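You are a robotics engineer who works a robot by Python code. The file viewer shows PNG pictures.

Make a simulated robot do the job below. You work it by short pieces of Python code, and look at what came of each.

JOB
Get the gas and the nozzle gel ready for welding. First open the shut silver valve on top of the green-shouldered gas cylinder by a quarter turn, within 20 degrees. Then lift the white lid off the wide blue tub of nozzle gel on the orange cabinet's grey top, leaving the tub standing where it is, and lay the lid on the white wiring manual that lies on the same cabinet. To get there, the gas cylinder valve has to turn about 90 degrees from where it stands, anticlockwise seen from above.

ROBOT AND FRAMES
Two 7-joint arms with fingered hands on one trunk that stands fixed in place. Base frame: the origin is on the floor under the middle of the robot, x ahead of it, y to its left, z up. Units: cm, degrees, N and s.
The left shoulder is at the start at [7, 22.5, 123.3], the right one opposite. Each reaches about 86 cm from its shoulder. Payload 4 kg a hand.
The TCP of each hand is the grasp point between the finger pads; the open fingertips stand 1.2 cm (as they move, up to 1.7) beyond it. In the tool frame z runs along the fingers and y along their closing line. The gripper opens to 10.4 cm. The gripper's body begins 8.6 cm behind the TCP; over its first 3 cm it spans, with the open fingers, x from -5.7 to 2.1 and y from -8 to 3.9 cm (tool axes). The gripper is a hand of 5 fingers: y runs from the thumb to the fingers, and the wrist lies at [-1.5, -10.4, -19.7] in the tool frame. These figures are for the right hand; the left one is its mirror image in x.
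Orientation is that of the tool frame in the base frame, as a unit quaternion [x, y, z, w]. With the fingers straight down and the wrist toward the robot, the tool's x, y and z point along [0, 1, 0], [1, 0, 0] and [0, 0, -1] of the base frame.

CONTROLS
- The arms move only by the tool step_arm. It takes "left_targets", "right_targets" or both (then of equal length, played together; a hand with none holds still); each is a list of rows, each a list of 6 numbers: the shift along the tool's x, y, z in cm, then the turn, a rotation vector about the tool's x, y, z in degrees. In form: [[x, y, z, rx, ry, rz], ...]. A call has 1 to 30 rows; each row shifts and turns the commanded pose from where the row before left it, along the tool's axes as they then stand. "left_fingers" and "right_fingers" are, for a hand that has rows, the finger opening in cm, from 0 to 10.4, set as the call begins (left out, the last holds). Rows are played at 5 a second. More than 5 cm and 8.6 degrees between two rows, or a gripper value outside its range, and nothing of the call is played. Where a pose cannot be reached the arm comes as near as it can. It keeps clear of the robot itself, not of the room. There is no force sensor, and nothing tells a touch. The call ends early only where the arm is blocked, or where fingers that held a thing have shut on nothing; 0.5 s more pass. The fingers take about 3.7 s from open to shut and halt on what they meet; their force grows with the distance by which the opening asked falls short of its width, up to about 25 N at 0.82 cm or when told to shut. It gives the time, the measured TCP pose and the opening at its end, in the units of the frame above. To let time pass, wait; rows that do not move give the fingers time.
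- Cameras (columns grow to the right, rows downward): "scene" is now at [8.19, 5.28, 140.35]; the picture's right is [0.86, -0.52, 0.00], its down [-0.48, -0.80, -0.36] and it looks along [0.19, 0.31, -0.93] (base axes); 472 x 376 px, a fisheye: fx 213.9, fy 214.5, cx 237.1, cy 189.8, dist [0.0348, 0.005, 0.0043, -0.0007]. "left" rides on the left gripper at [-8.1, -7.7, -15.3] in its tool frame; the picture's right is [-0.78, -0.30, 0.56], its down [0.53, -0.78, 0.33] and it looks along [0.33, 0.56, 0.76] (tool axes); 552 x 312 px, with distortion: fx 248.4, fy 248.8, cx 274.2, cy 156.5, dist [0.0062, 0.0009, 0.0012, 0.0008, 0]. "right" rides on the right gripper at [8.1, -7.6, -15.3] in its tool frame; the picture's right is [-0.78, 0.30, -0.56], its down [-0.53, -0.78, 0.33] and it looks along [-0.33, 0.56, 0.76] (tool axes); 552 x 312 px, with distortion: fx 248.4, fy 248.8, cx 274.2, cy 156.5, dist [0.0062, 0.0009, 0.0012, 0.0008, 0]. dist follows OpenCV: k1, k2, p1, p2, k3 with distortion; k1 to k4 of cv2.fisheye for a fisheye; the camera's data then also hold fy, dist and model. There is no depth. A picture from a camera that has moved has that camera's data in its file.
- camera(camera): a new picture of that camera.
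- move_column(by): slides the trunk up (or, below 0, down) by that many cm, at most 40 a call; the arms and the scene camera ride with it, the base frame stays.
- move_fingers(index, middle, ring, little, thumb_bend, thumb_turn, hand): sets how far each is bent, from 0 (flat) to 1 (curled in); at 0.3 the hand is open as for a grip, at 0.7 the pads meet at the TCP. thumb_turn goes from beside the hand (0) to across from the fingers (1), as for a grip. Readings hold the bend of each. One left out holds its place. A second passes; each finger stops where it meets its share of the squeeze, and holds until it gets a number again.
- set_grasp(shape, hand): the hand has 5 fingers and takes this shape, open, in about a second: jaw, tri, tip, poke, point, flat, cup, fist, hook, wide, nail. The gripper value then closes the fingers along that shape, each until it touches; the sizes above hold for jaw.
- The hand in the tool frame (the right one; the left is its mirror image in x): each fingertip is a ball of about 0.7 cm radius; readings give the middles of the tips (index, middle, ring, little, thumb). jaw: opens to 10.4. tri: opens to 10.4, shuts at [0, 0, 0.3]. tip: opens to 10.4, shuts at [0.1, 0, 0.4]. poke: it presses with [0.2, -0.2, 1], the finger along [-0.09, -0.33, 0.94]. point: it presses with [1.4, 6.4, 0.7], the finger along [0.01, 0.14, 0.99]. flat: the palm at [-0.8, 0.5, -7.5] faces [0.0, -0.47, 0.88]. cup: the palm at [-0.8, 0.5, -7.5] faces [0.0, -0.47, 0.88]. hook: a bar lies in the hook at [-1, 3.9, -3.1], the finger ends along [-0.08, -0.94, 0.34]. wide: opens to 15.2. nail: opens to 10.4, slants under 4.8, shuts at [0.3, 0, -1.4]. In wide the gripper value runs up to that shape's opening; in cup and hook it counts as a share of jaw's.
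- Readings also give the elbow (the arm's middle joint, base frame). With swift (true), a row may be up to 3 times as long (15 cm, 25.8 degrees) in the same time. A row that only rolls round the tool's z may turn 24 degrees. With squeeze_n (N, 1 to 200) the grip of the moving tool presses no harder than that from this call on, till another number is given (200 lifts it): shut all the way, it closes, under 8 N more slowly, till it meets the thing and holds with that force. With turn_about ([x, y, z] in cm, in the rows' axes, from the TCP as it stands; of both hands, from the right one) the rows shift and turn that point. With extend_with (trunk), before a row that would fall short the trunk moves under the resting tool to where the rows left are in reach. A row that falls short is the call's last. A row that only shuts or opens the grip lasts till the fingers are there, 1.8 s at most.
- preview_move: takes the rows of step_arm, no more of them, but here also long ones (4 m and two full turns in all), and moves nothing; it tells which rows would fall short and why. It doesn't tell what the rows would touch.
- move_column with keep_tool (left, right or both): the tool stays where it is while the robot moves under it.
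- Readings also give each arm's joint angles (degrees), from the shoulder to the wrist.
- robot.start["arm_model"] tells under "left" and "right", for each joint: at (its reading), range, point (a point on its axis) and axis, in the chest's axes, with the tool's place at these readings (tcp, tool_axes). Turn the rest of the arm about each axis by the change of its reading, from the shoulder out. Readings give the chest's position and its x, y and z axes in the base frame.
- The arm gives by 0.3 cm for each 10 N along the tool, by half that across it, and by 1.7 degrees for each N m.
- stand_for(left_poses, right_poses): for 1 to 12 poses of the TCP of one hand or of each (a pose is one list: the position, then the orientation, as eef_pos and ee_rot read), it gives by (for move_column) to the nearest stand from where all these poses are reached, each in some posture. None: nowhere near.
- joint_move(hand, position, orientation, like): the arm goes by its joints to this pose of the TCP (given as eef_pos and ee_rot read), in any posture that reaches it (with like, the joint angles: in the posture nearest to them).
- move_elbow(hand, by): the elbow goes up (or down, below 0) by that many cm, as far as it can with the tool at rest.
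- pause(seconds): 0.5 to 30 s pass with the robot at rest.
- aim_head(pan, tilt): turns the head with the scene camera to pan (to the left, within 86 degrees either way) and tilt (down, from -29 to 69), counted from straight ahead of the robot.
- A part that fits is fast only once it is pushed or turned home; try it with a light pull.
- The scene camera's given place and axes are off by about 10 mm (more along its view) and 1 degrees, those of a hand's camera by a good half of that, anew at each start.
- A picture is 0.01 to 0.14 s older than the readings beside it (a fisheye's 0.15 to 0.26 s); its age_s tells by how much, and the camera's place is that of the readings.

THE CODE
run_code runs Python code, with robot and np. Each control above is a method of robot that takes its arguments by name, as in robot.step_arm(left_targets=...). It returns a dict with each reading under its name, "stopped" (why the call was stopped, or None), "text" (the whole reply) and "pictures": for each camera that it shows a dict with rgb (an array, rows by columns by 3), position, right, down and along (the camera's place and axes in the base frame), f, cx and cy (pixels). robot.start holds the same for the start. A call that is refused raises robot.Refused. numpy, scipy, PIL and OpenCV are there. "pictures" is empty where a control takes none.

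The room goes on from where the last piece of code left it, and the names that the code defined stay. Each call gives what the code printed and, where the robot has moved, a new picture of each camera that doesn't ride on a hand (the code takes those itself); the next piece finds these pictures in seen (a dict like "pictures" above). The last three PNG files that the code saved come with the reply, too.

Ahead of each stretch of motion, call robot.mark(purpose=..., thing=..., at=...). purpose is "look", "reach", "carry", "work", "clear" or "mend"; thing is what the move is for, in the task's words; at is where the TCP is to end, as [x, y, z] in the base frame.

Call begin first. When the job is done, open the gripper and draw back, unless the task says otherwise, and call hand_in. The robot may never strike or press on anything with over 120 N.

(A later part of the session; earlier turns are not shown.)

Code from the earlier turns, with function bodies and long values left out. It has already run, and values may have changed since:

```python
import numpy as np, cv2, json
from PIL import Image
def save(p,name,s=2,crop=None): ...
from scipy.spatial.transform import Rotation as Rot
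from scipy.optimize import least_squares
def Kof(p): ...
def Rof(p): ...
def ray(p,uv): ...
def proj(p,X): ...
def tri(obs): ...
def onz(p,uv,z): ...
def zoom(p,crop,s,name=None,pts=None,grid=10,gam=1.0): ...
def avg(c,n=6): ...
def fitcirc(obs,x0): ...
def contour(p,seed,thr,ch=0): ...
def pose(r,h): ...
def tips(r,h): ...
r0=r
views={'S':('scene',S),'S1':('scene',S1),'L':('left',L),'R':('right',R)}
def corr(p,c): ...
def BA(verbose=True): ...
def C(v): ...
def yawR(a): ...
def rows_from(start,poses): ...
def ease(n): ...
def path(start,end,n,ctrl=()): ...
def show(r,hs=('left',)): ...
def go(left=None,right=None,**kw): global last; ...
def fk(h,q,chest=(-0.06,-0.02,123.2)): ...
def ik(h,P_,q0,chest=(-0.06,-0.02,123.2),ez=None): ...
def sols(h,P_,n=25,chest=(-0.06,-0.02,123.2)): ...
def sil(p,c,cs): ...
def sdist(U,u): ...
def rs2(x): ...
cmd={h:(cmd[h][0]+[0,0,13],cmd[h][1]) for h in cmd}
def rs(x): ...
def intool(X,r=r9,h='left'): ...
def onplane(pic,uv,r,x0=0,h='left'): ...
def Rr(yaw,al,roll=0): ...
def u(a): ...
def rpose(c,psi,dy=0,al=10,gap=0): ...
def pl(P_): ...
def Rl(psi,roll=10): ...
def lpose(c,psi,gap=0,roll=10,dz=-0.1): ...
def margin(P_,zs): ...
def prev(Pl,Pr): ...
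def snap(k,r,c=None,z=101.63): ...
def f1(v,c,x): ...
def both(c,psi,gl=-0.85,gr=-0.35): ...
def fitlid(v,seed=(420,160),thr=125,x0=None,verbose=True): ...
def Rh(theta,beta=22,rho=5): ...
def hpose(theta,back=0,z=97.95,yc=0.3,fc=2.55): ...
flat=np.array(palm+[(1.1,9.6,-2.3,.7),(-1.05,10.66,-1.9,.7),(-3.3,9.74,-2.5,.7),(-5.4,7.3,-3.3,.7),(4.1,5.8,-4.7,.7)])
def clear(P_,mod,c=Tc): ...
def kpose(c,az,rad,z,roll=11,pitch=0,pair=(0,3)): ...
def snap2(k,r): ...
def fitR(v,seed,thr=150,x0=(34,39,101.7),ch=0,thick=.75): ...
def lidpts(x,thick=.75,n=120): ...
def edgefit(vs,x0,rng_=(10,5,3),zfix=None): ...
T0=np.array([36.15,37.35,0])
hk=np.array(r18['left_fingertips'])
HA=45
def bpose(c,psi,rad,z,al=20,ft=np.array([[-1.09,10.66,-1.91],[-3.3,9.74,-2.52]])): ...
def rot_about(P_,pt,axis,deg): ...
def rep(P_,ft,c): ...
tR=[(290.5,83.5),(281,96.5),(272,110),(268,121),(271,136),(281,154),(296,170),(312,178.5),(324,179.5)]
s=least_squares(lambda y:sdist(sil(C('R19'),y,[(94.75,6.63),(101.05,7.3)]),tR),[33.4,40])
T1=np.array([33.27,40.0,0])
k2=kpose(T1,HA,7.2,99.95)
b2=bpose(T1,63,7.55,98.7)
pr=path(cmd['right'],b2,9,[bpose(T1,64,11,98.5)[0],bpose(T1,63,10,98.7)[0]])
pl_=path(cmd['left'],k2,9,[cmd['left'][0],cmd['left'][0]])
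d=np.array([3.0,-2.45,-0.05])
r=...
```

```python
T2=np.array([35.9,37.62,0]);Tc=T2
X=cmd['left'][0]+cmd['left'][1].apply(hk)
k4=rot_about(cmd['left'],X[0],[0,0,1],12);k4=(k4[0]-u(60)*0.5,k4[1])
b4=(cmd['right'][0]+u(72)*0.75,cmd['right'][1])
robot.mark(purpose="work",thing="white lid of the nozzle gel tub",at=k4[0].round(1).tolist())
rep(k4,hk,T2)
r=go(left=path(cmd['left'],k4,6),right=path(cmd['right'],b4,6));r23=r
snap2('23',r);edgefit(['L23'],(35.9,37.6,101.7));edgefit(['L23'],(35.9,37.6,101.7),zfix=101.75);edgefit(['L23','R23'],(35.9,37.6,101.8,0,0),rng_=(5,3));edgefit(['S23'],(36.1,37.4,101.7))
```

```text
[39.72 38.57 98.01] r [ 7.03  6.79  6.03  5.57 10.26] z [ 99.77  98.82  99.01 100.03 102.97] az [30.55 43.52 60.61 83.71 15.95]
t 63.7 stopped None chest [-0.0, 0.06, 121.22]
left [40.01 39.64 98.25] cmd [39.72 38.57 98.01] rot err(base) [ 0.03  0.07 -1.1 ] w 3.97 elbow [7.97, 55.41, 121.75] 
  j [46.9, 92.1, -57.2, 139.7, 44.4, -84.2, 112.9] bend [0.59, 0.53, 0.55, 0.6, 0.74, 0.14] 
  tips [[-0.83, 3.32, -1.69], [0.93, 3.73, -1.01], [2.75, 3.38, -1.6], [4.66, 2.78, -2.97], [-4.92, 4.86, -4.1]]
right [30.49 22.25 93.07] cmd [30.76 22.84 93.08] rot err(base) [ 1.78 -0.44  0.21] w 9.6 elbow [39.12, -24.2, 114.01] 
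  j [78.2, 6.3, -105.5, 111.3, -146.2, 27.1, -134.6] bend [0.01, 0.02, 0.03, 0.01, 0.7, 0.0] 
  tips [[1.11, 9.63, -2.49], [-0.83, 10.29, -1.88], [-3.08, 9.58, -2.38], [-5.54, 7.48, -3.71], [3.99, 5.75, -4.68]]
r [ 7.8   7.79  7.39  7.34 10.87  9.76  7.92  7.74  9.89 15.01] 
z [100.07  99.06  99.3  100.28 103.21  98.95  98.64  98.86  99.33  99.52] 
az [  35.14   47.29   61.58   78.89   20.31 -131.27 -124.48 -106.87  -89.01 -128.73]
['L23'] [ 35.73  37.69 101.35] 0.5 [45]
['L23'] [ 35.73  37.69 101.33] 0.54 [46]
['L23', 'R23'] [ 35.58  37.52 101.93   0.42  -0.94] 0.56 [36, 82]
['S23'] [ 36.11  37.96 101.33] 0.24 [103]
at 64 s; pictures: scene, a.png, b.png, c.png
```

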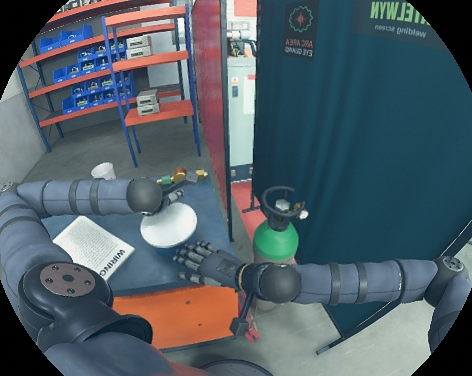

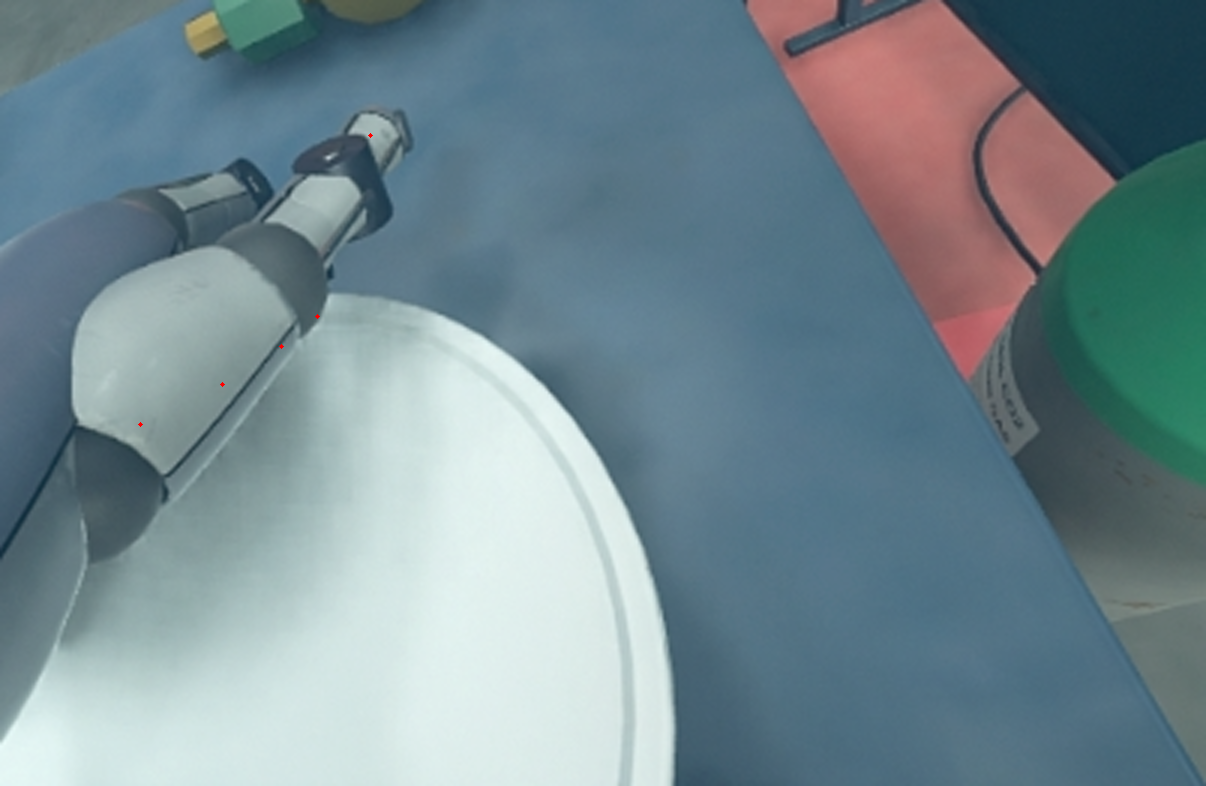

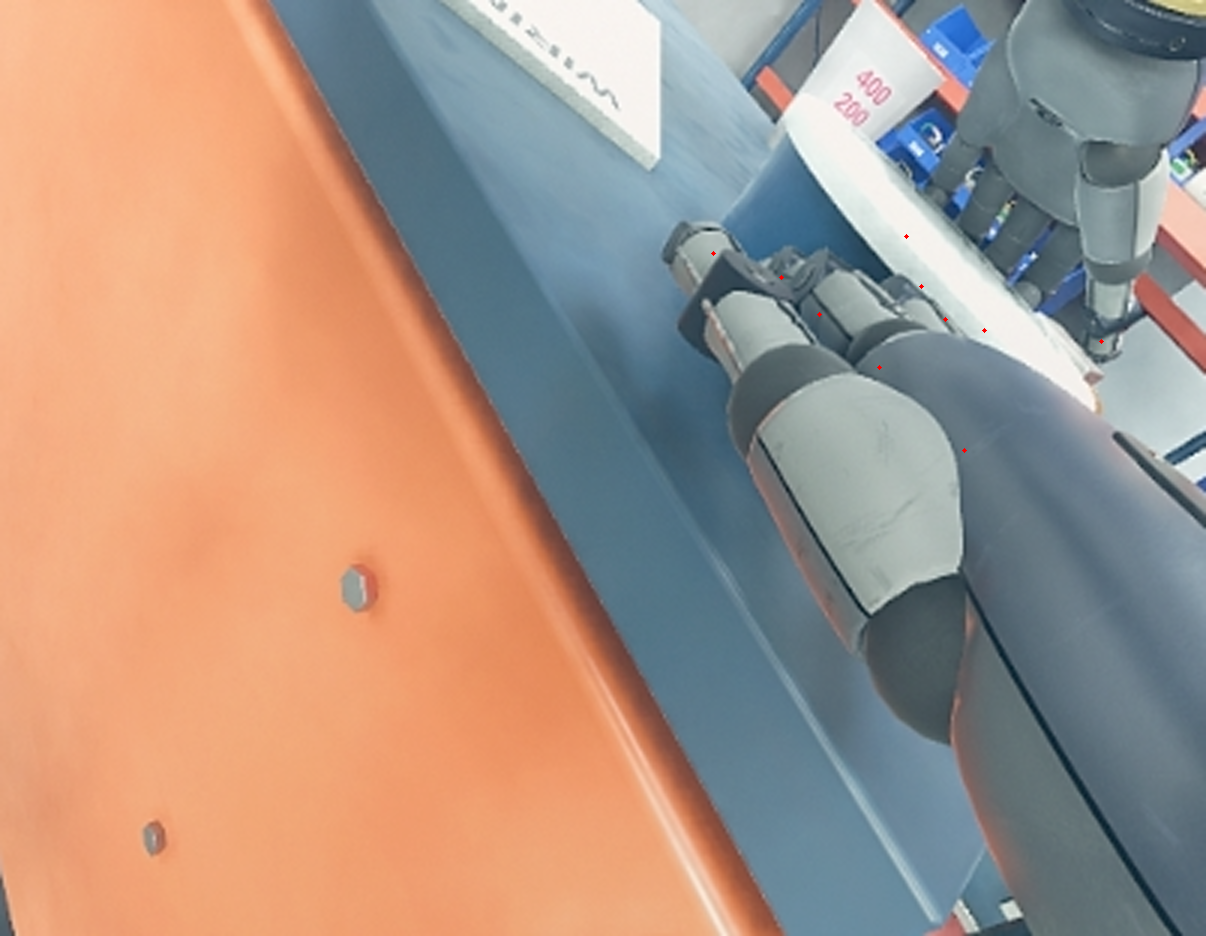

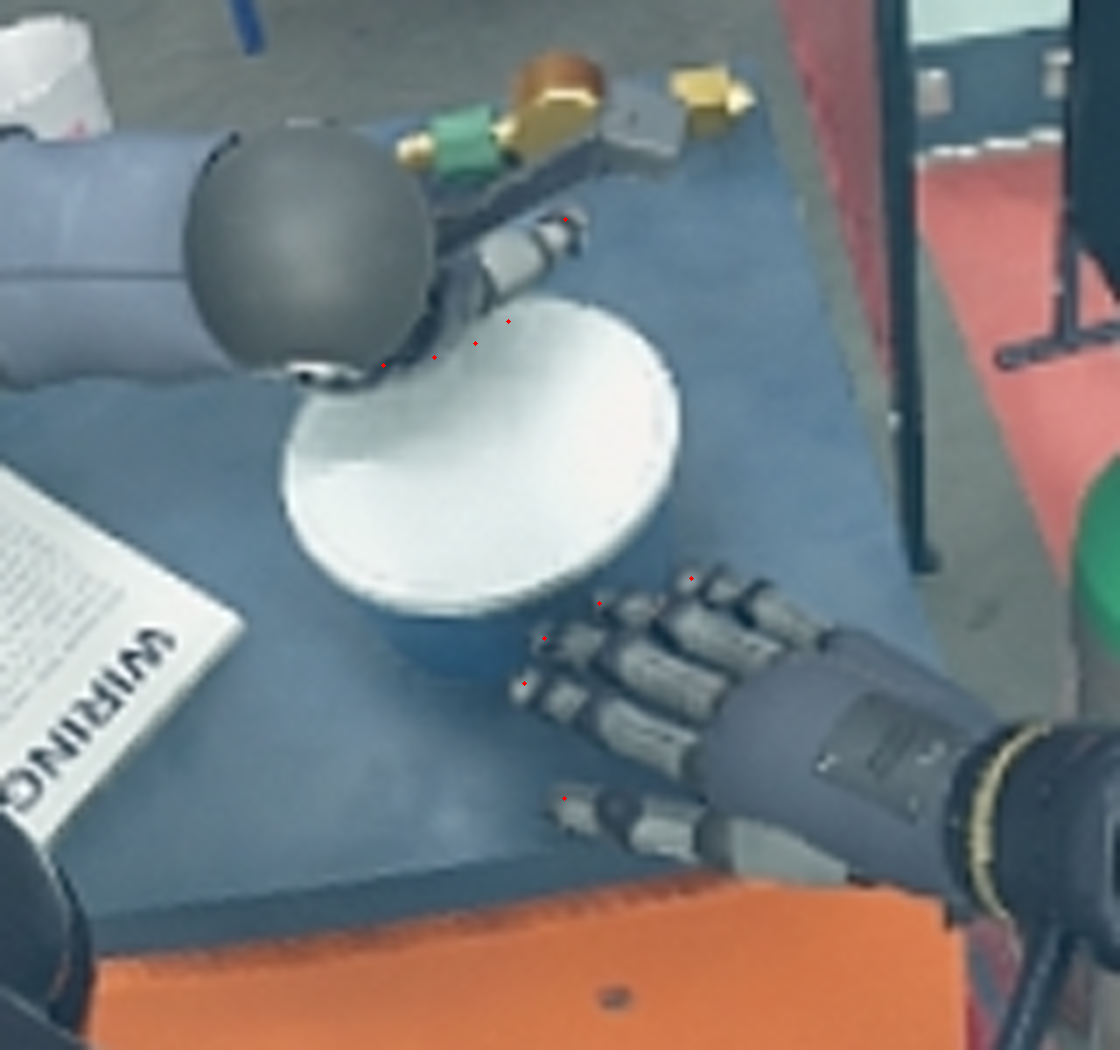

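```python
hk2=np.array(r23['left_fingertips'])
X=cmd['left'][0]+cmd['left'][1].apply(hk2);base=cmd['left']
def lever(a,yw):
    P_=rot_about(base,(X[2]+X[3])/2,[0,0,1],yw);return rot_about(P_,X[2],u(50),-a)
ps=[lever(0,-2),lever(1,-3.5)]+[lever(1+24*t,-3.5) for t in ease(10)]
rep(base,hk2,T2);rep(ps[1],hk2,T2);rep(ps[6],hk2,T2);rep(ps[-1],hk2,T2)
t=robot.preview_move(left_targets=rows_from(cmd['left'],ps))['text'];print(t)
```

```text
[39.72 38.57 98.01] r [ 6.96  6.79  6.26  6.16 10.26] z [ 99.83  98.82  99.05 100.03 102.97] az [29.82 43.52 59.89 80.45 15.95]
[39.44 38.46 98.06] r [6.71 6.62 6.2  6.24 9.91] z [ 99.89  98.86  99.05 100.   103.09] az [28.8  42.83 59.77 80.48 13.98]
[39.54 38.37 98.76] r [6.63 6.62 6.2  6.32 9.36] z [100.6   99.26  99.06  99.54 104.44] az [30.81 42.84 59.78 81.65 18.89]
[39.53 38.38 99.47] r [6.51 6.61 6.2  6.34 8.78] z [101.24  99.65  99.06  99.07 105.55] az [34.07 43.55 59.79 82.06 25.88]
every row is in reach
left fingertips at the last pose, as now bent (base frame): [[41.3, 41.5, 101.3], [40.7, 42.4, 99.6], [39.0, 43.2, 99.1], [36.7, 44.2, 99.0], [43.9, 41.7, 105.6]]
at 64 s; pictures: scene
```

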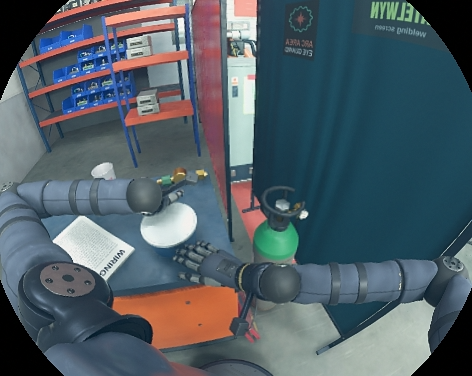

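```python
r=go(left=ps);r24=r
Tc=np.array([35.75,37.5,0]);snap2('24',r);edgefit(['L24','R24'],(35.7,37.5,102,0,0));edgefit(['S24'],(36.1,37.9,101.5))
```

```text
t 66.6 stopped None chest [-0.03, 0.02, 121.23]
left [39.95 40.09 99.45] cmd [39.53 38.38 99.47] rot err(base) [ 1.23 -0.03 -1.05] w 3.99 elbow [-0.14, 53.58, 128.94] 
  j [46.9, 111.5, -72.9, 141.8, 23.5, -43.3, 135.5] bend [0.58, 0.53, 0.59, 0.69, 0.74, 0.14] 
  tips [[-0.86, 3.43, -1.56], [0.93, 3.73, -1.01], [2.72, 2.94, -1.57], [4.61, 2.08, -3.24], [-4.92, 4.86, -4.1]]
r [ 8.21  8.36  7.69  7.76 10.12  9.92  7.55  7.47  9.96 15.18] 
z [101.19  99.71  99.14  99.42 105.6   99.63 100.2  100.55 100.03  99.99] 
az [  41.41   49.51   62.64   82.39   32.62 -131.49 -125.1  -105.6   -89.75 -128.8 ]
['L24', 'R24'] [ 35.77  37.54 102.07  -0.3   -3.24] 0.26 [42, 93]
['S24'] [ 35.94  38.02 101.55] 0.49 [119]
at 67 s; pictures: scene, a.png, b.png, c.png
```

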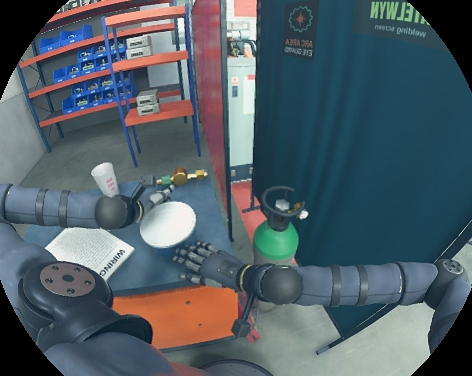

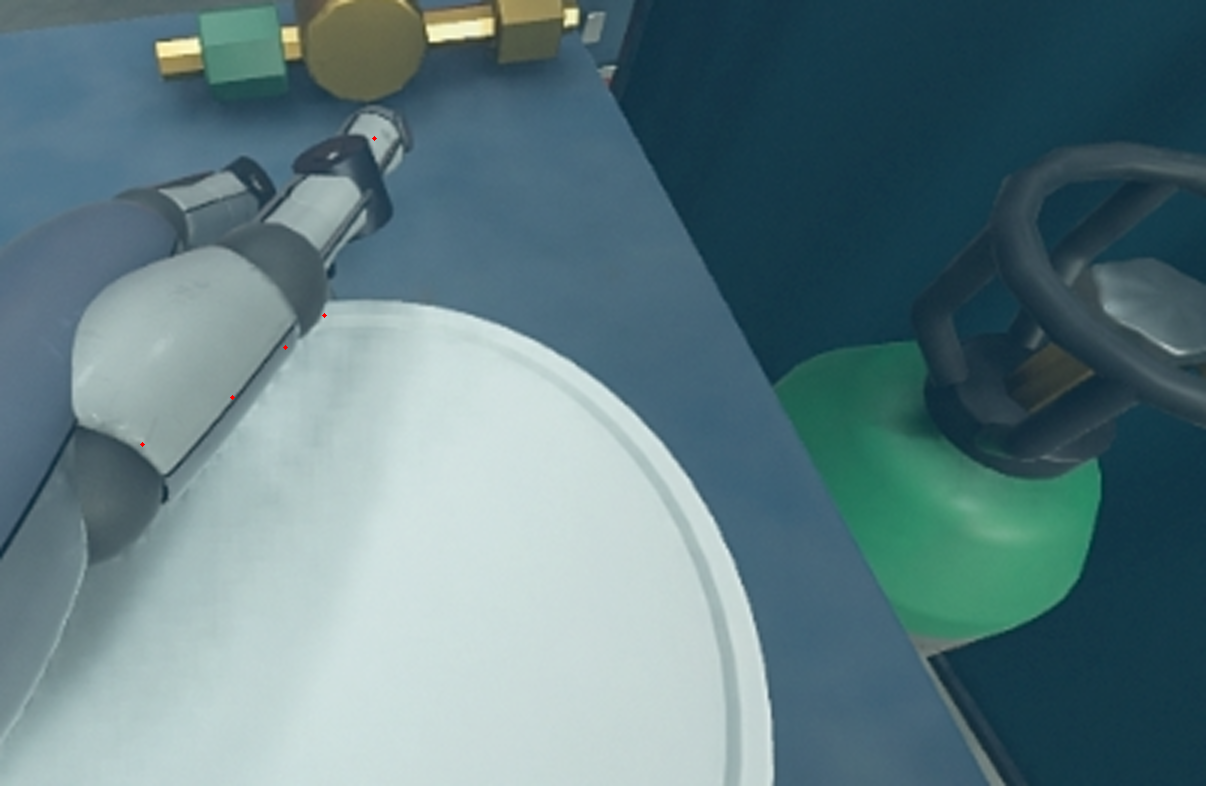

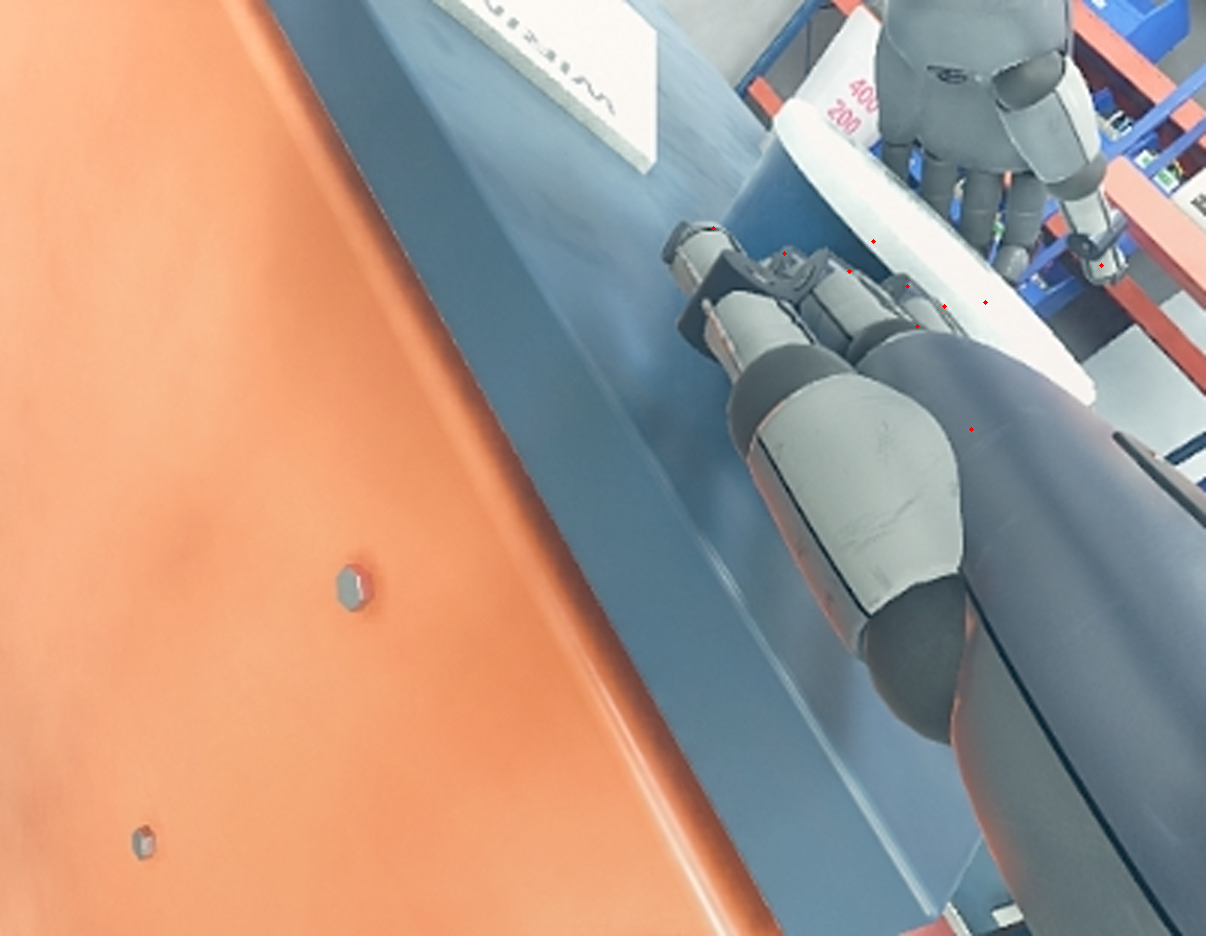

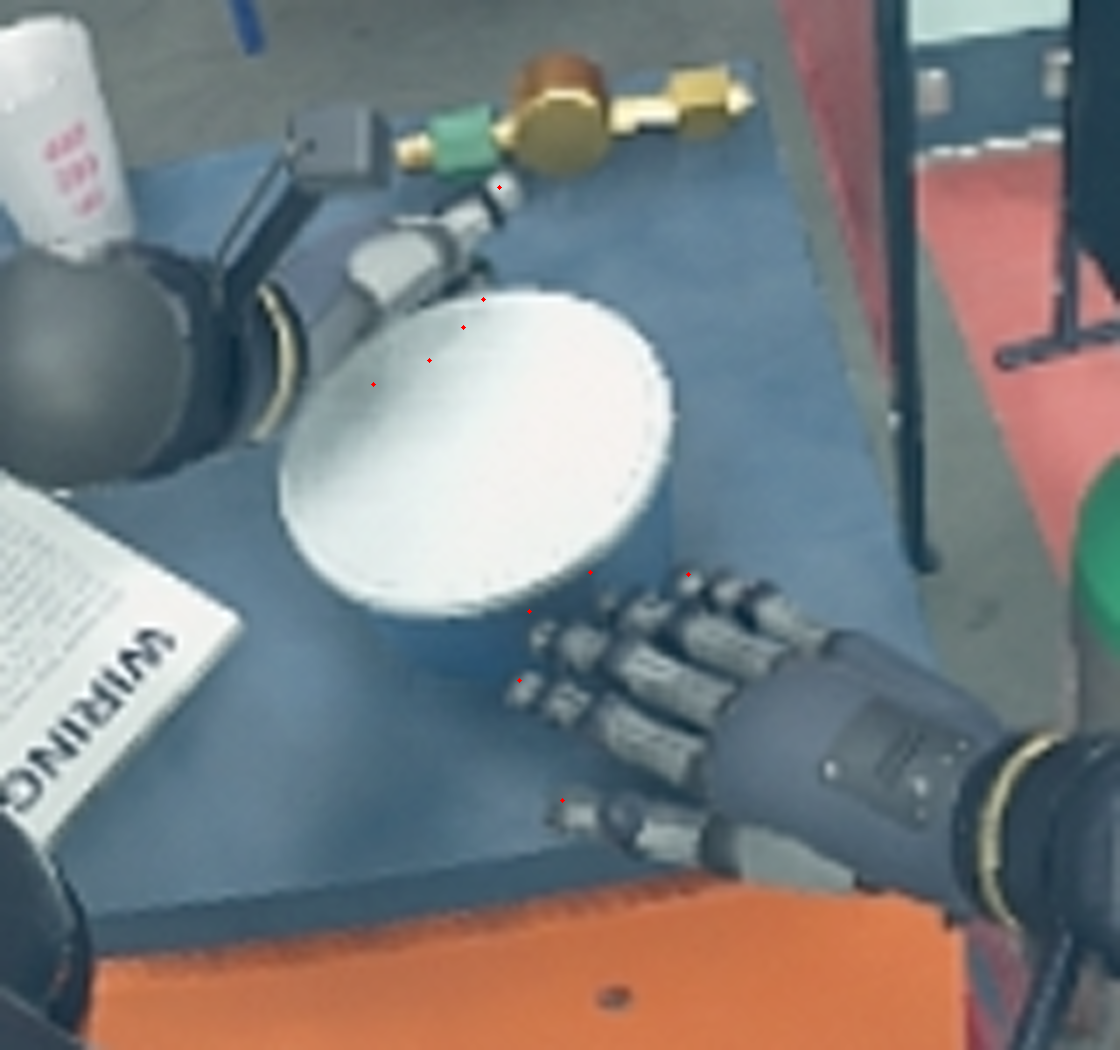

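```python
print(r24['text'])
views['S24']=('scene',avg('scene',5));views['R24']=('right',avg('right',3))
Image.fromarray(np.hstack([zoom(C('S'+k),(135,195,210,265),9,gam=.75) for k in('23','24')])).save('a.png')
Image.fromarray(np.hstack([zoom(C('R'+k),(280,20,430,150),5,gam=1.5) for k in('23','24')])).save('b.png')
for k in('22','23','24'): edgefit(['R'+k],(35.8,37.5,101.9,0,0),rng_=(5,3),zfix=None)
```

```text
time_s: 66.6
left_eef_pos: [39.95, 40.09, 99.45]
left_ee_rot: [0.308, 0.902, -0.102, 0.285]
left_width: 3.99
left_shape: hook
left_bend: [0.58, 0.53, 0.59, 0.69, 0.74, 0.14]
left_fingertips: [[-0.86, 3.43, -1.56], [0.93, 3.73, -1.01], [2.72, 2.94, -1.57], [4.61, 2.08, -3.24], [-4.92, 4.86, -4.1]]
left_joint angles: [46.9, 111.5, -72.9, 141.8, 23.5, -43.3, 135.5]
left_elbow: [-0.14, 53.58, 128.94]
right_eef_pos: [30.35, 22.25, 93.49]
right_ee_rot: [0.003, 0.978, 0.206, 0.013]
right_width: 9.6
right_shape: flat
right_bend: [0.01, 0.0, 0.0, 0.01, 0.7, 0.0]
right_fingertips: [[1.11, 9.63, -2.49], [-1.12, 11.01, -2.45], [-3.47, 10.22, -3.12], [-5.54, 7.48, -3.71], [3.99, 5.75, -4.68]]
right_joint angles: [76.3, 7.6, -104.6, 112.1, -149.2, 26.5, -134.8]
right_elbow: [39.08, -24.85, 112.93]
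left joints allow a turn about the tool's z of: [340.0, 0.0]
trunk travel left (down, up): [-70.8, 23.2]
chest position: [-0.03, 0.02, 121.23]
chest axes: [[1.0, 0.0, -0.0001], [0.0, 1.0, 0.0], [0.0001, 0.0, 1.0]]
head pan, tilt: [30.1, 39.9]
['R22'] [ 35.98  37.49 101.81  -0.23  -1.04] 0.44 [84]
['R23'] [ 35.74  37.69 101.91   0.5   -1.12] 0.61 [79]
['R24'] [ 35.78  37.7  102.06  -0.22  -3.31] 0.25 [88]
at 67 s; pictures: a.png, b.png
```

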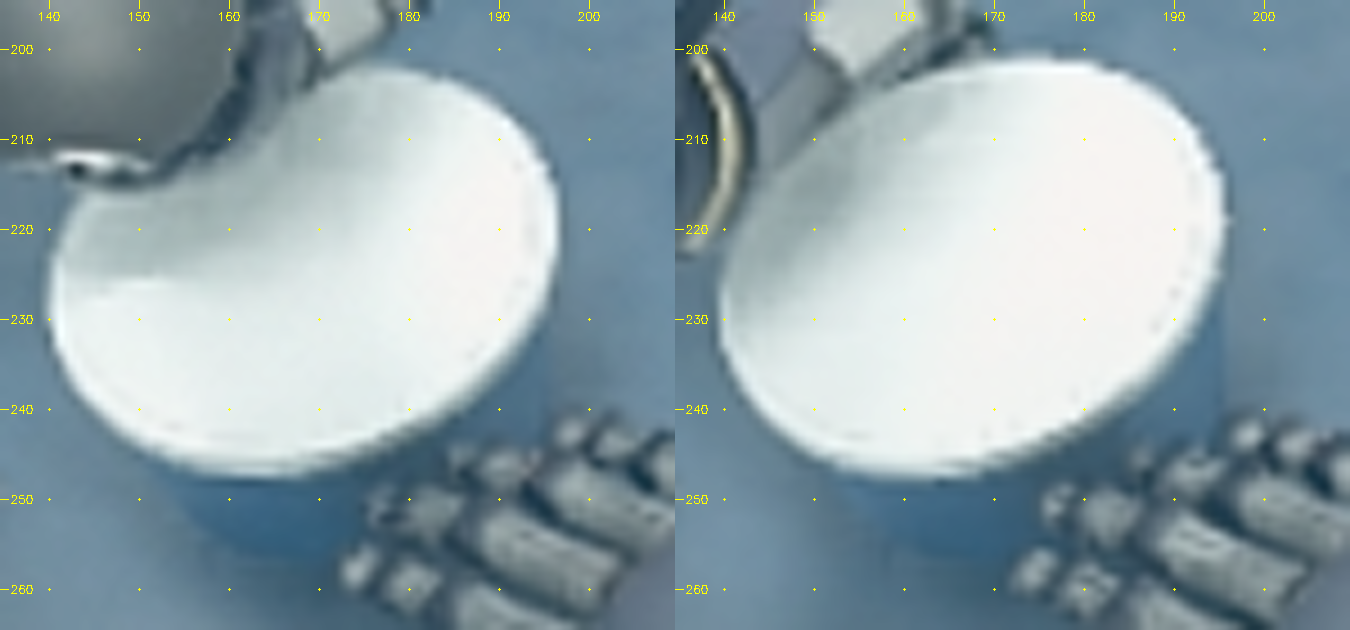

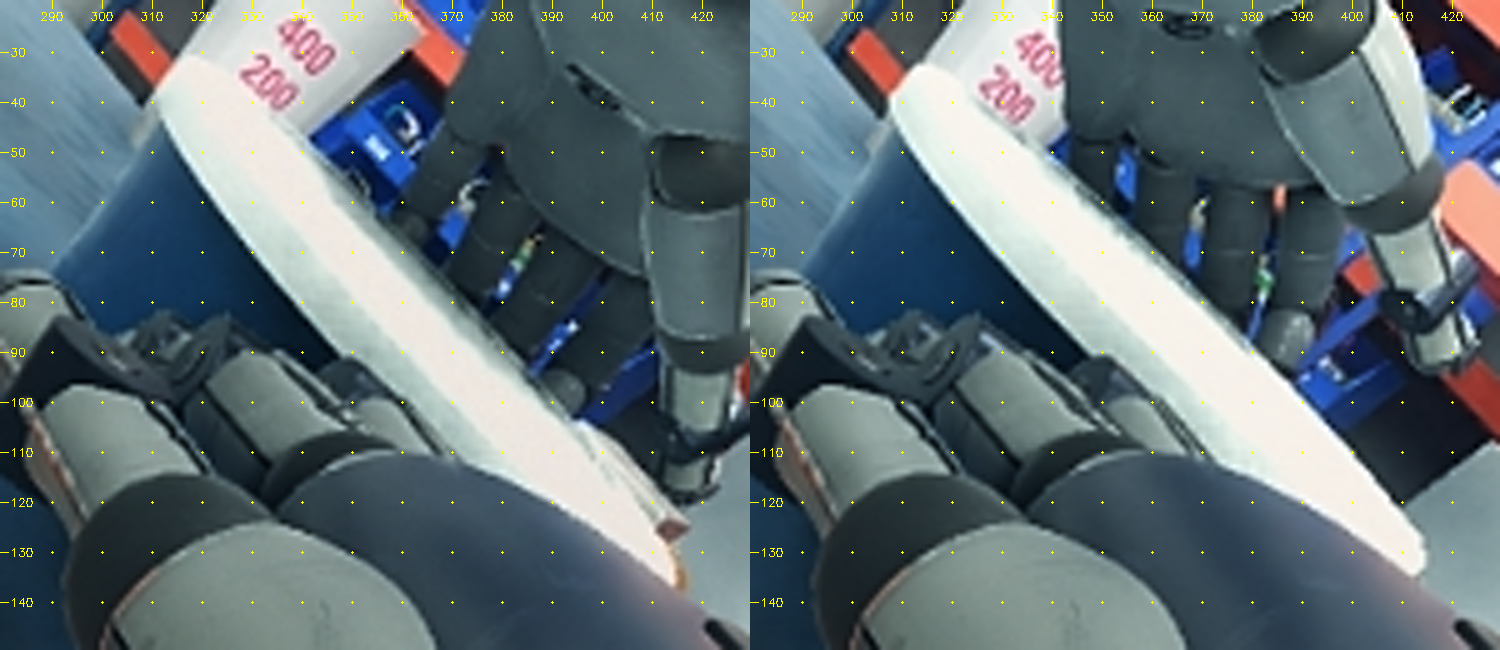

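```python
def wallslope(v,rows=range(52,70),u0=285,u1=316):
    p=C(v);im=cv2.GaussianBlur(p['rgb'][:,:,0].astype(float),(0,0),.7);Q=[]
    for y in rows:
        c=int(313-(y-44)*0.72);seg=im[y,c-7:c+6];d=seg[:-1]-seg[1:];i=d.argmax();w=np.clip(d[max(i-2,0):i+3],0,None);Q.append((c-7+.5+(w*np.arange(max(i-2,0),max(i-2,0)+len(w))).sum()/w.sum(),y))
    D=ray(p,Q);o=p['position'];X=o+D*((38.5-o[1])/D[:,1])[:,None];k=np.polyfit(X[:,2],X[:,0],1);print(v,'slope',np.degrees(np.arctan(k[0])).round(1),'x@99.5',np.polyval(k,99.5).round(2),X[[0,-1],2])
for k in('21','22','23','24'): wallslope('R'+k)
show(r24,('left','right'))
for nm,P_ in(('k4',k4),('lev',ps[-1]),('meas',pose(r24,'left'))):
    q,e,J=ik('left',P_,np.array(r24['left_joint angles']),np.array(r24['chest position']));print(nm,q,e)
```

```text
R21 slope 9.5 x@99.5 25.71 [100.27  97.57]
R22 slope -2.7 x@99.5 29.17 [99.42 97.1 ]
R23 slope -5.9 x@99.5 28.92 [99.83 97.58]
R24 slope -6.9 x@99.5 28.97 [99.9  97.69]
t 66.6 stopped None chest [-0.03, 0.02, 121.23]
left [39.95 40.09 99.45] cmd [39.53 38.38 99.47] rot err(base) [ 1.23 -0.03 -1.05] w 3.99 elbow [-0.14, 53.58, 128.94] 
  j [46.9, 111.5, -72.9, 141.8, 23.5, -43.3, 135.5] bend [0.58, 0.53, 0.59, 0.69, 0.74, 0.14] 
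  tips [[-0.86, 3.43, -1.56], [0.93, 3.73, -1.01], [2.72, 2.94, -1.57], [4.61, 2.08, -3.24], [-4.92, 4.86, -4.1]]
right [30.35 22.25 93.49] cmd [30.76 22.84 93.08] rot err(base) [ 3.78 -1.44  0.5 ] w 9.6 elbow [39.08, -24.85, 112.93] 
  j [76.3, 7.6, -104.6, 112.1, -149.2, 26.5, -134.8] bend [0.01, 0.0, 0.0, 0.01, 0.7, 0.0] 
  tips [[1.11, 9.63, -2.49], [-1.12, 11.01, -2.45], [-3.47, 10.22, -3.12], [-5.54, 7.48, -3.71], [3.99, 5.75, -4.68]]
k4 [ 54.73  89.98 -65.1  141.    43.62 -87.55 115.28] 0.002762723523302574
lev [ 47.3  110.1  -72.85 144.    23.29 -46.49 137.68] 0.23244586191245928
meas [ 46.93 111.5  -72.87 141.76  23.48 -43.12 135.44] 8.415008961455506e-06
at 67 s; pictures: none, as the robot has not moved
```

```python
def rect(v,x0=24,x1=46,z0=94,z1=105,y=38.0,s=50):
    p=C(v);xs,zs=np.meshgrid(np.arange(x0,x1,1/s),np.arange(z1,z0,-1/s));U=proj(p,np.c_[xs.ravel(),0*xs.ravel()+y,zs.ravel()]).astype(np.float32)
    im=cv2.remap(p['rgb'],U[:,0].reshape(xs.shape),U[:,1].reshape(xs.shape),cv2.INTER_CUBIC)
    for x in range(x0,x1):
        for z in range(z0,z1): cv2.circle(im,((x-x0)*s,(z1-z)*s),1 if (x%5 or z%5) else 3,(255,0,0),-1)
    return im
Image.fromarray(np.vstack([rect('R'+k,z0=96,z1=104) for k in('22','23','24')])).save('a.png')
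```

```text
at 67 s; pictures: a.png
```

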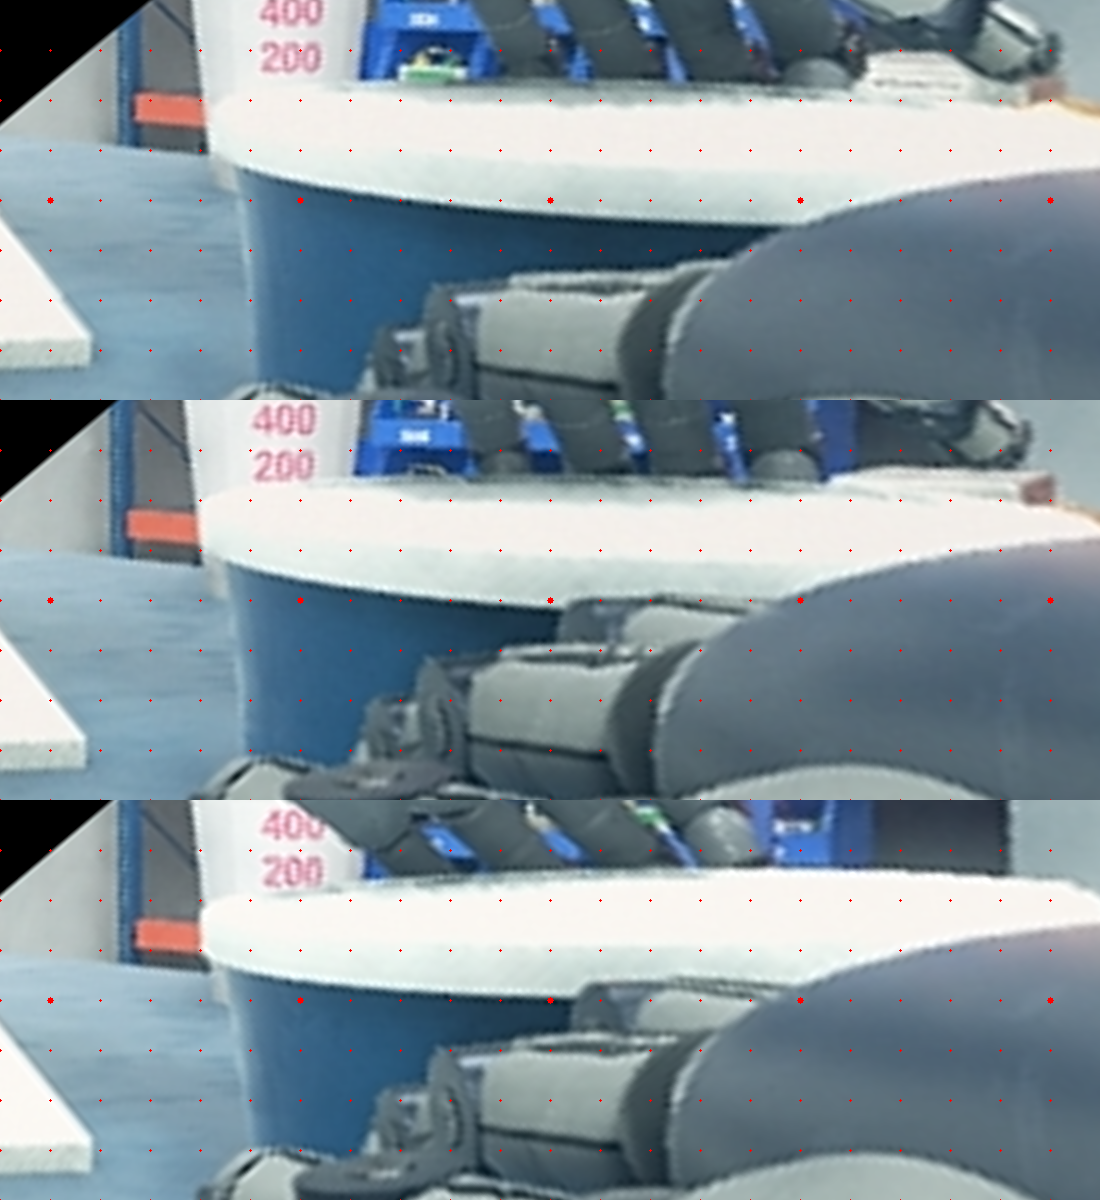

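```python
r=robot.camera(camera='right');print(r['text']);print(list(r))
for v in('R22','R23','R24','L23','L24'):
    p=views[v][1];h='left' if v[0]=='L' else 'right';p0,q0=pose(r0,h);pp=views[v[0]][1]
    Rc=q0.inv().as_matrix()@Rof(pp);tc=q0.inv().apply(pp['position']-p0)
    q=Rot.from_matrix(Rof(p)@Rc.T);print(v,p['position']-q.apply(tc),np.degrees((q*cmd[h][1].inv()).as_rotvec()))
```

```text
taken
['stopped', 'text', 'taken', 'pictures']
R22 [30.49 21.8  92.88] [ 0.18 -0.12  0.29]
R23 [30.46 22.19 92.89] [ 1.84 -0.54  0.27]
R24 [30.6  21.99 92.95] [ 2.5  -0.89  0.17]
L23 [40.01 39.47 98.31] [15.69 19.6   2.46]
L24 [39.78 39.97 99.71] [ 1.45  0.19 -0.92]
at 67 s; pictures: none, as the robot has not moved
```

```python
r=robot.pause(seconds=0.5);show(r,('left','right'));r25=r
snap2('25',r);edgefit(['L25','R25'],(35.7,37.5,102,0,-3))
Image.fromarray(np.vstack([rect('R'+k,z0=96,z1=104) for k in('23','25')])).save('b.png')
```

```text
t 67.9 stopped None chest [-0.03, 0.02, 121.23]
left [39.82 39.98 99.53] cmd [39.53 38.38 99.47] rot err(base) [ 1.46  0.43 -0.89] w 3.99 elbow [-0.14, 53.58, 128.94] 
  j [46.8, 111.5, -72.5, 142.1, 24.0, -44.0, 135.1] bend [0.59, 0.53, 0.58, 0.69, 0.74, 0.14] 
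  tips [[-0.83, 3.26, -1.62], [0.93, 3.73, -1.01], [2.77, 3.18, -1.56], [4.55, 1.99, -3.16], [-4.92, 4.86, -4.1]]
right [30.35 22.04 93.09] cmd [30.76 22.84 93.08] rot err(base) [ 2.25 -0.79  0.15] w 9.6 elbow [38.92, -24.32, 113.88] 
  j [77.6, 6.7, -105.3, 111.6, -147.0, 27.2, -134.6] bend [0.01, 0.02, 0.02, 0.01, 0.7, 0.0] 
  tips [[1.11, 9.63, -2.49], [-0.8, 10.4, -2.21], [-3.44, 9.45, -1.96], [-5.54, 7.48, -3.71], [3.99, 5.75, -4.68]]
r [ 7.87  8.19  7.77  7.5   9.97  9.87  8.08  7.75 10.04 15.13] 
z [101.3   99.79  99.2   99.51 105.65  99.03  99.09  98.53  99.43  99.55] 
az [  41.58   49.76   63.15   83.08   32.3  -130.81 -124.12 -104.16  -89.14 -128.48]
['L25', 'R25'] [ 35.79  37.34 101.82   4.35  -1.64] 0.4 [41, 34]
at 69 s; pictures: scene, a.png, c.png, b.png
```

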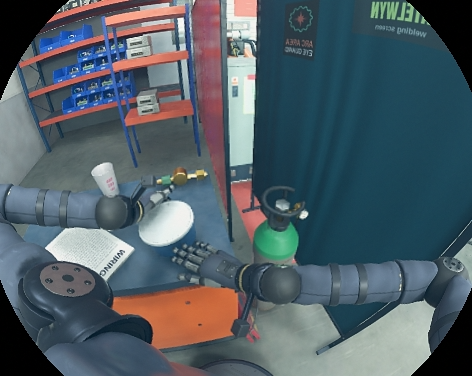

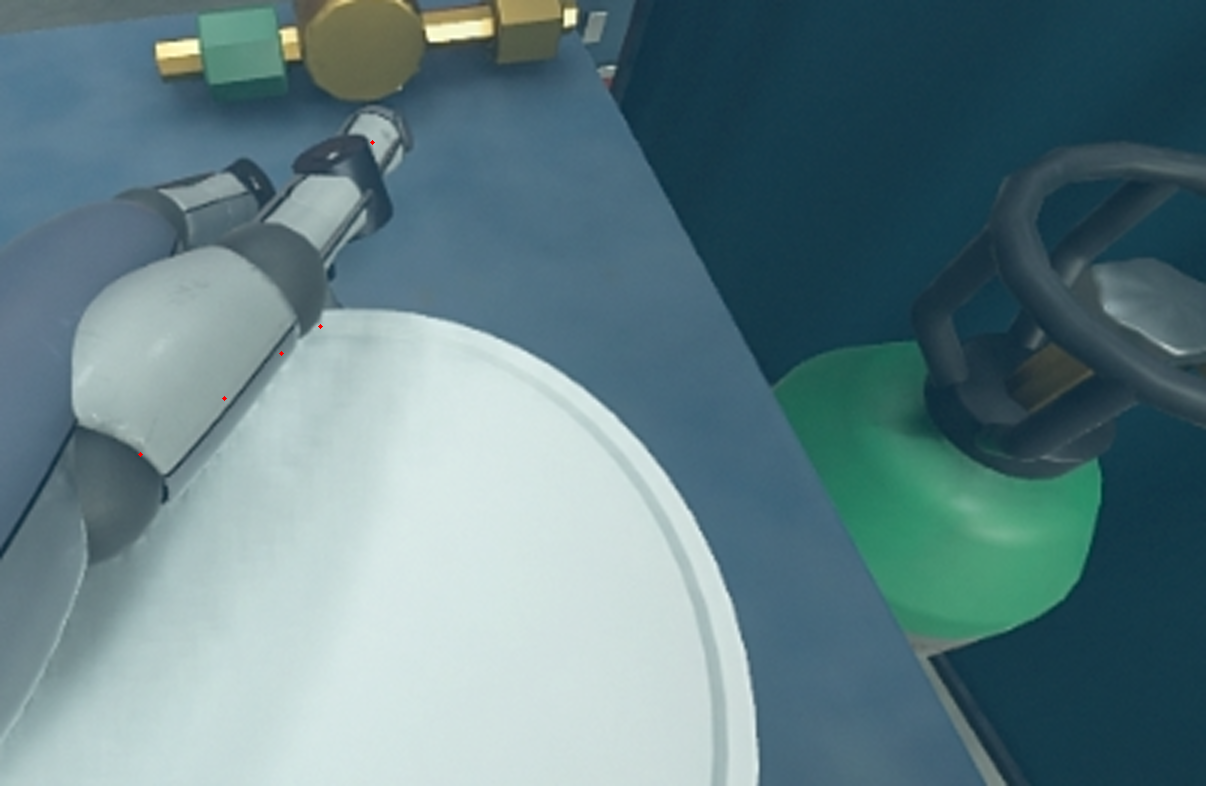

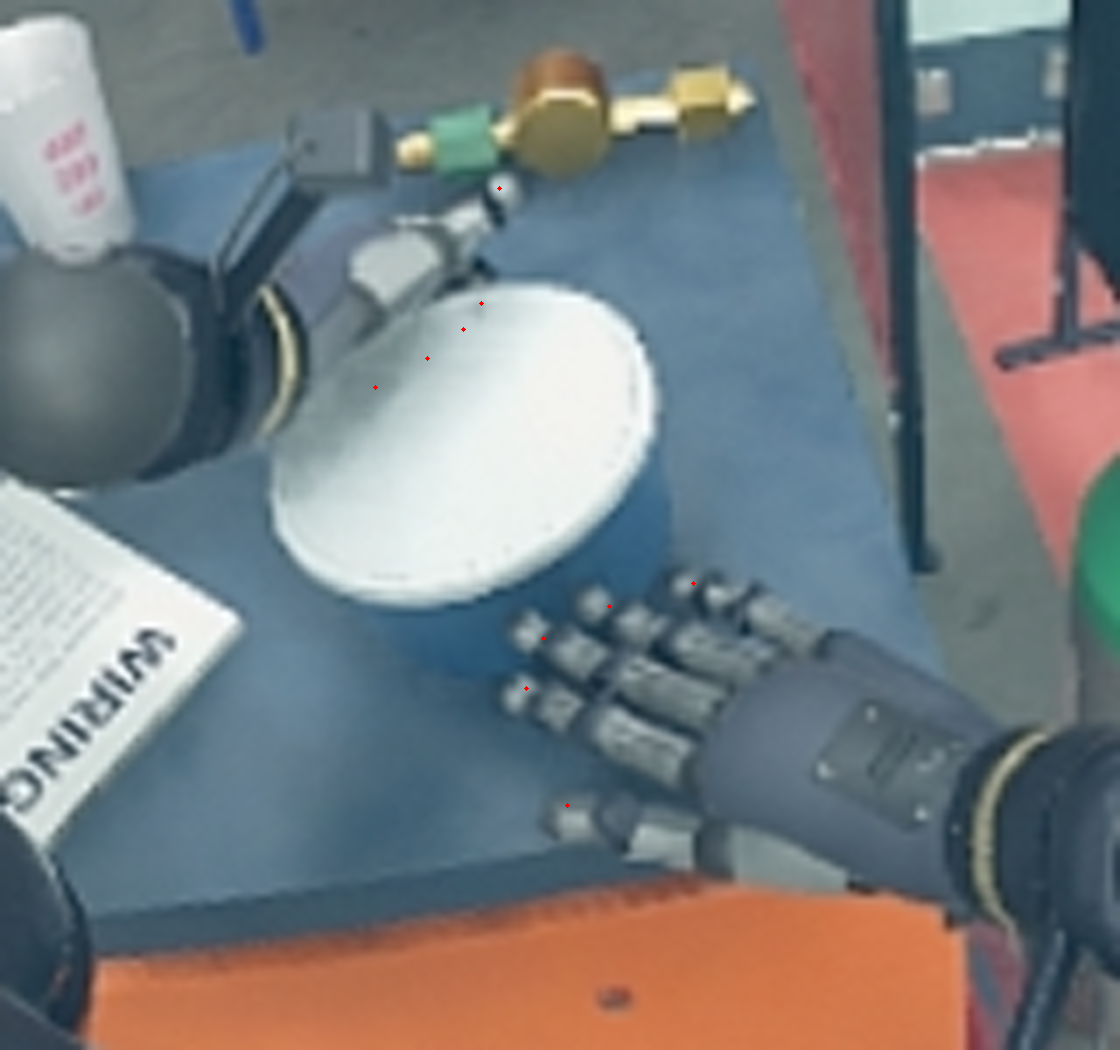

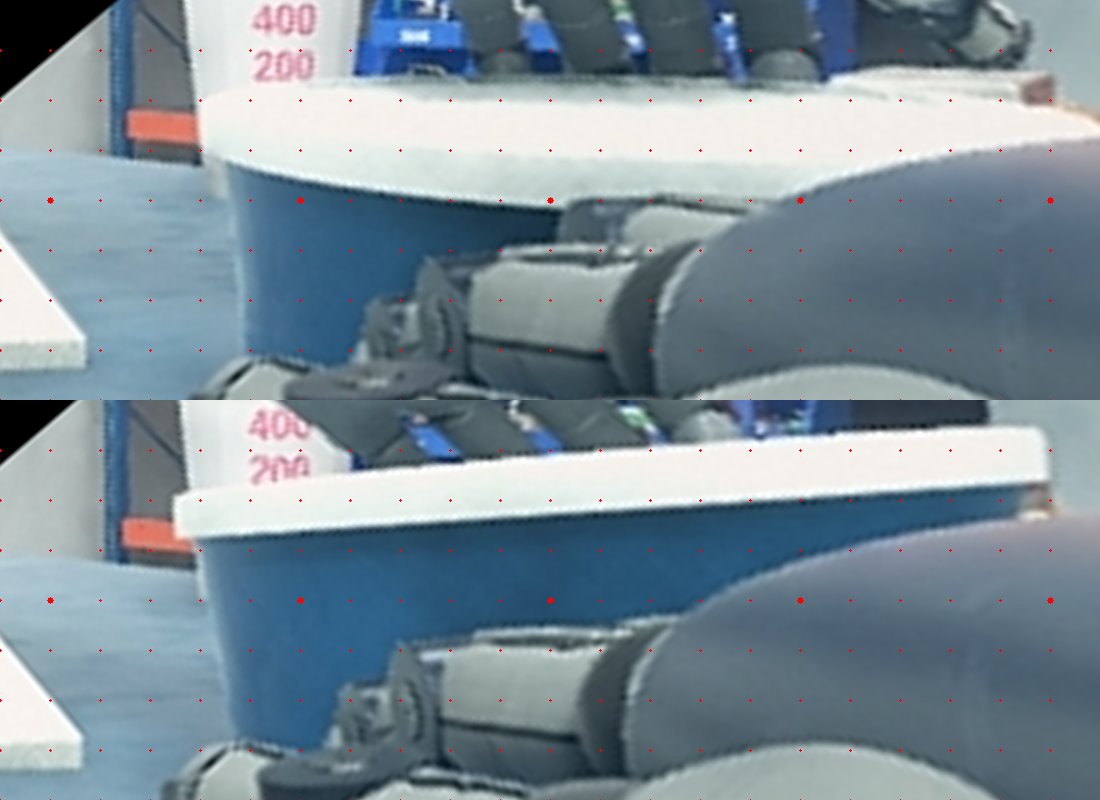

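```python
def Rk(az,p,roll): return Rot.from_rotvec(-np.radians(roll)*u(az))*Rot.from_rotvec(np.radians(p)*u(az+90))*yawR(az)
print(Rk(0,10,0).apply([0,0,-1]),Rk(0,0,10).apply([1,0,0]))
def kpose2(c,q,ft,ri,rl,zi):
    a,b=q.apply(ft[[0,3]])
    s=least_squares(lambda t:[np.linalg.norm(t+a[:2]-c[:2])-ri,np.linalg.norm(t+b[:2]-c[:2])-rl],c[:2]+u(50)[:2]*5)
    return np.r_[s.x,zi-a[2]],q
T2=np.array([35.75,37.5,0]);Tc=T2
k5=kpose2(T2,Rk(52,12,16),hk,8.5,8.6,99.75);rep(k5,hk,T2)
robot.mark(purpose="mend",thing="nozzle gel tub",at=k5[0].round(1).tolist())
pl_=path(cmd['left'],k5,9)
for P_ in pl_[1::2]: rep(P_,hk,T2)
b5=(cmd['right'][0]-u(72)*1.3,cmd['right'][1])
r=go(left=pl_,right=path(cmd['right'],b5,9))
r=robot.move_fingers(little=0.04,hand='right')
r=robot.move_fingers(middle=0.4,ring=0.52,little=0.62,hand='left');show(r,('left','right'));r26=r
snap2('26',r);edgefit(['L26'],(35.7,37.5,101.7));edgefit(['R26'],(35.7,37.5,101.8,0,-1));edgefit(['S26'],(36.1,37.9,101.3))
```

```text
[ 0.17 -0.    0.98] [ 0.    0.98 -0.17]
[39.29 40.72 98.68] r [ 8.5   8.57  8.39  8.6  11.34] z [ 99.75  98.63  98.75  99.76 102.92] az [43.19 52.97 66.82 82.8  27.47]
[39.5  38.7  99.36] r [7.03 7.04 6.44 6.3  9.34] z [100.99  99.52  98.98  99.17 105.24] az [36.01 45.   61.17 84.4  26.3 ]
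[39.43 39.38 99.13] r [ 7.53  7.55  7.09  7.08 10.08] z [100.6   99.23  98.92  99.39 104.54] az [38.64 48.   63.56 84.16 26.62]
[39.36 40.06 98.9 ] r [ 8.02  8.06  7.74  7.85 10.75] z [100.18  98.93  98.84  99.59 103.76] az [41.03 50.65 65.41 83.58 27.  ]
[39.3  40.62 98.71] r [ 8.43  8.5   8.3   8.49 11.26] z [ 99.81  98.67  98.76  99.74 103.04] az [42.89 52.65 66.64 82.92 27.39]
t 71.3 stopped None chest [-0.03, 0.04, 121.23]
left [39.35 40.83 98.57] cmd [39.29 40.72 98.68] rot err(base) [ 0.06  0.08 -0.31] w 3.99 elbow [3.54, 54.8, 127.3] 
  j [39.2, 104.8, -51.7, 132.9, 63.3, -58.5, 98.8] bend [0.59, 0.53, 0.58, 0.69, 0.74, 0.14] 
  tips [[-0.94, 3.28, -1.64], [0.93, 3.73, -1.01], [2.77, 3.18, -1.56], [4.73, 2.0, -3.03], [-4.92, 4.86, -4.1]]
right [30.21 21.54 93.09] cmd [30.35 21.61 93.08] rot err(base) [0.04 0.07 0.06] w 9.6 elbow [39.46, -24.25, 115.14] 
  j [80.1, 6.4, -106.3, 112.1, -143.7, 27.7, -134.5] bend [0.01, 0.0, 0.0, 0.01, 0.7, 0.0] 
  tips [[1.11, 9.63, -2.49], [-1.3, 10.59, -1.83], [-3.28, 9.78, -2.39], [-5.54, 7.48, -3.71], [3.99, 5.75, -4.68]]
t 73.5 stopped None chest [-0.03, 0.05, 121.23]
left [39.5  41.1  98.67] cmd [39.29 40.72 98.68] rot err(base) [ 0.15  0.06 -0.2 ] w 3.51 elbow [3.54, 54.8, 127.3] 
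  j [39.2, 104.9, -51.6, 132.7, 63.3, -58.5, 98.5] bend [0.59, 0.47, 0.65, 0.74, 0.74, 0.14] 
  tips [[-0.94, 3.28, -1.64], [1.07, 3.87, 0.01], [2.64, 1.79, -0.57], [4.59, 0.6, -2.22], [-4.92, 4.86, -4.1]]
right [30.18 21.5  93.09] cmd [30.35 21.61 93.08] rot err(base) [ 0.04 -0.09  0.27] w 3.85 elbow [39.44, -24.58, 114.97] 
  j [79.9, 6.6, -106.3, 112.3, -144.0, 27.6, -134.5] bend [0.01, 0.0, 0.0, 0.04, 0.7, 0.0] 
  tips [[1.11, 9.63, -2.49], [-0.96, 10.72, -2.13], [-3.17, 9.75, -2.38], [-5.36, 7.32, -3.43], [3.99, 5.75, -4.68]]
r [ 8.8   8.93  7.26  7.52 11.7  10.19  8.04  8.03 10.38 15.43] 
z [ 99.82  97.6   98.13  99.39 102.91  98.73  98.77  98.67  98.83  99.45] 
az [  42.83   52.35   66.72   86.28   28.48 -130.14 -123.89 -106.54  -90.75 -128.08]
['L26'] [ 36.13  37.02 101.6 ] 0.17 [54]
['R26'] [ 34.09  35.9  102.21  -1.3   -1.16] 0.65 [90]
['S26'] [ 36.65  37.64 101.14] 0.26 [122]
at 73 s; pictures: scene, a.png, b.png, c.png
```

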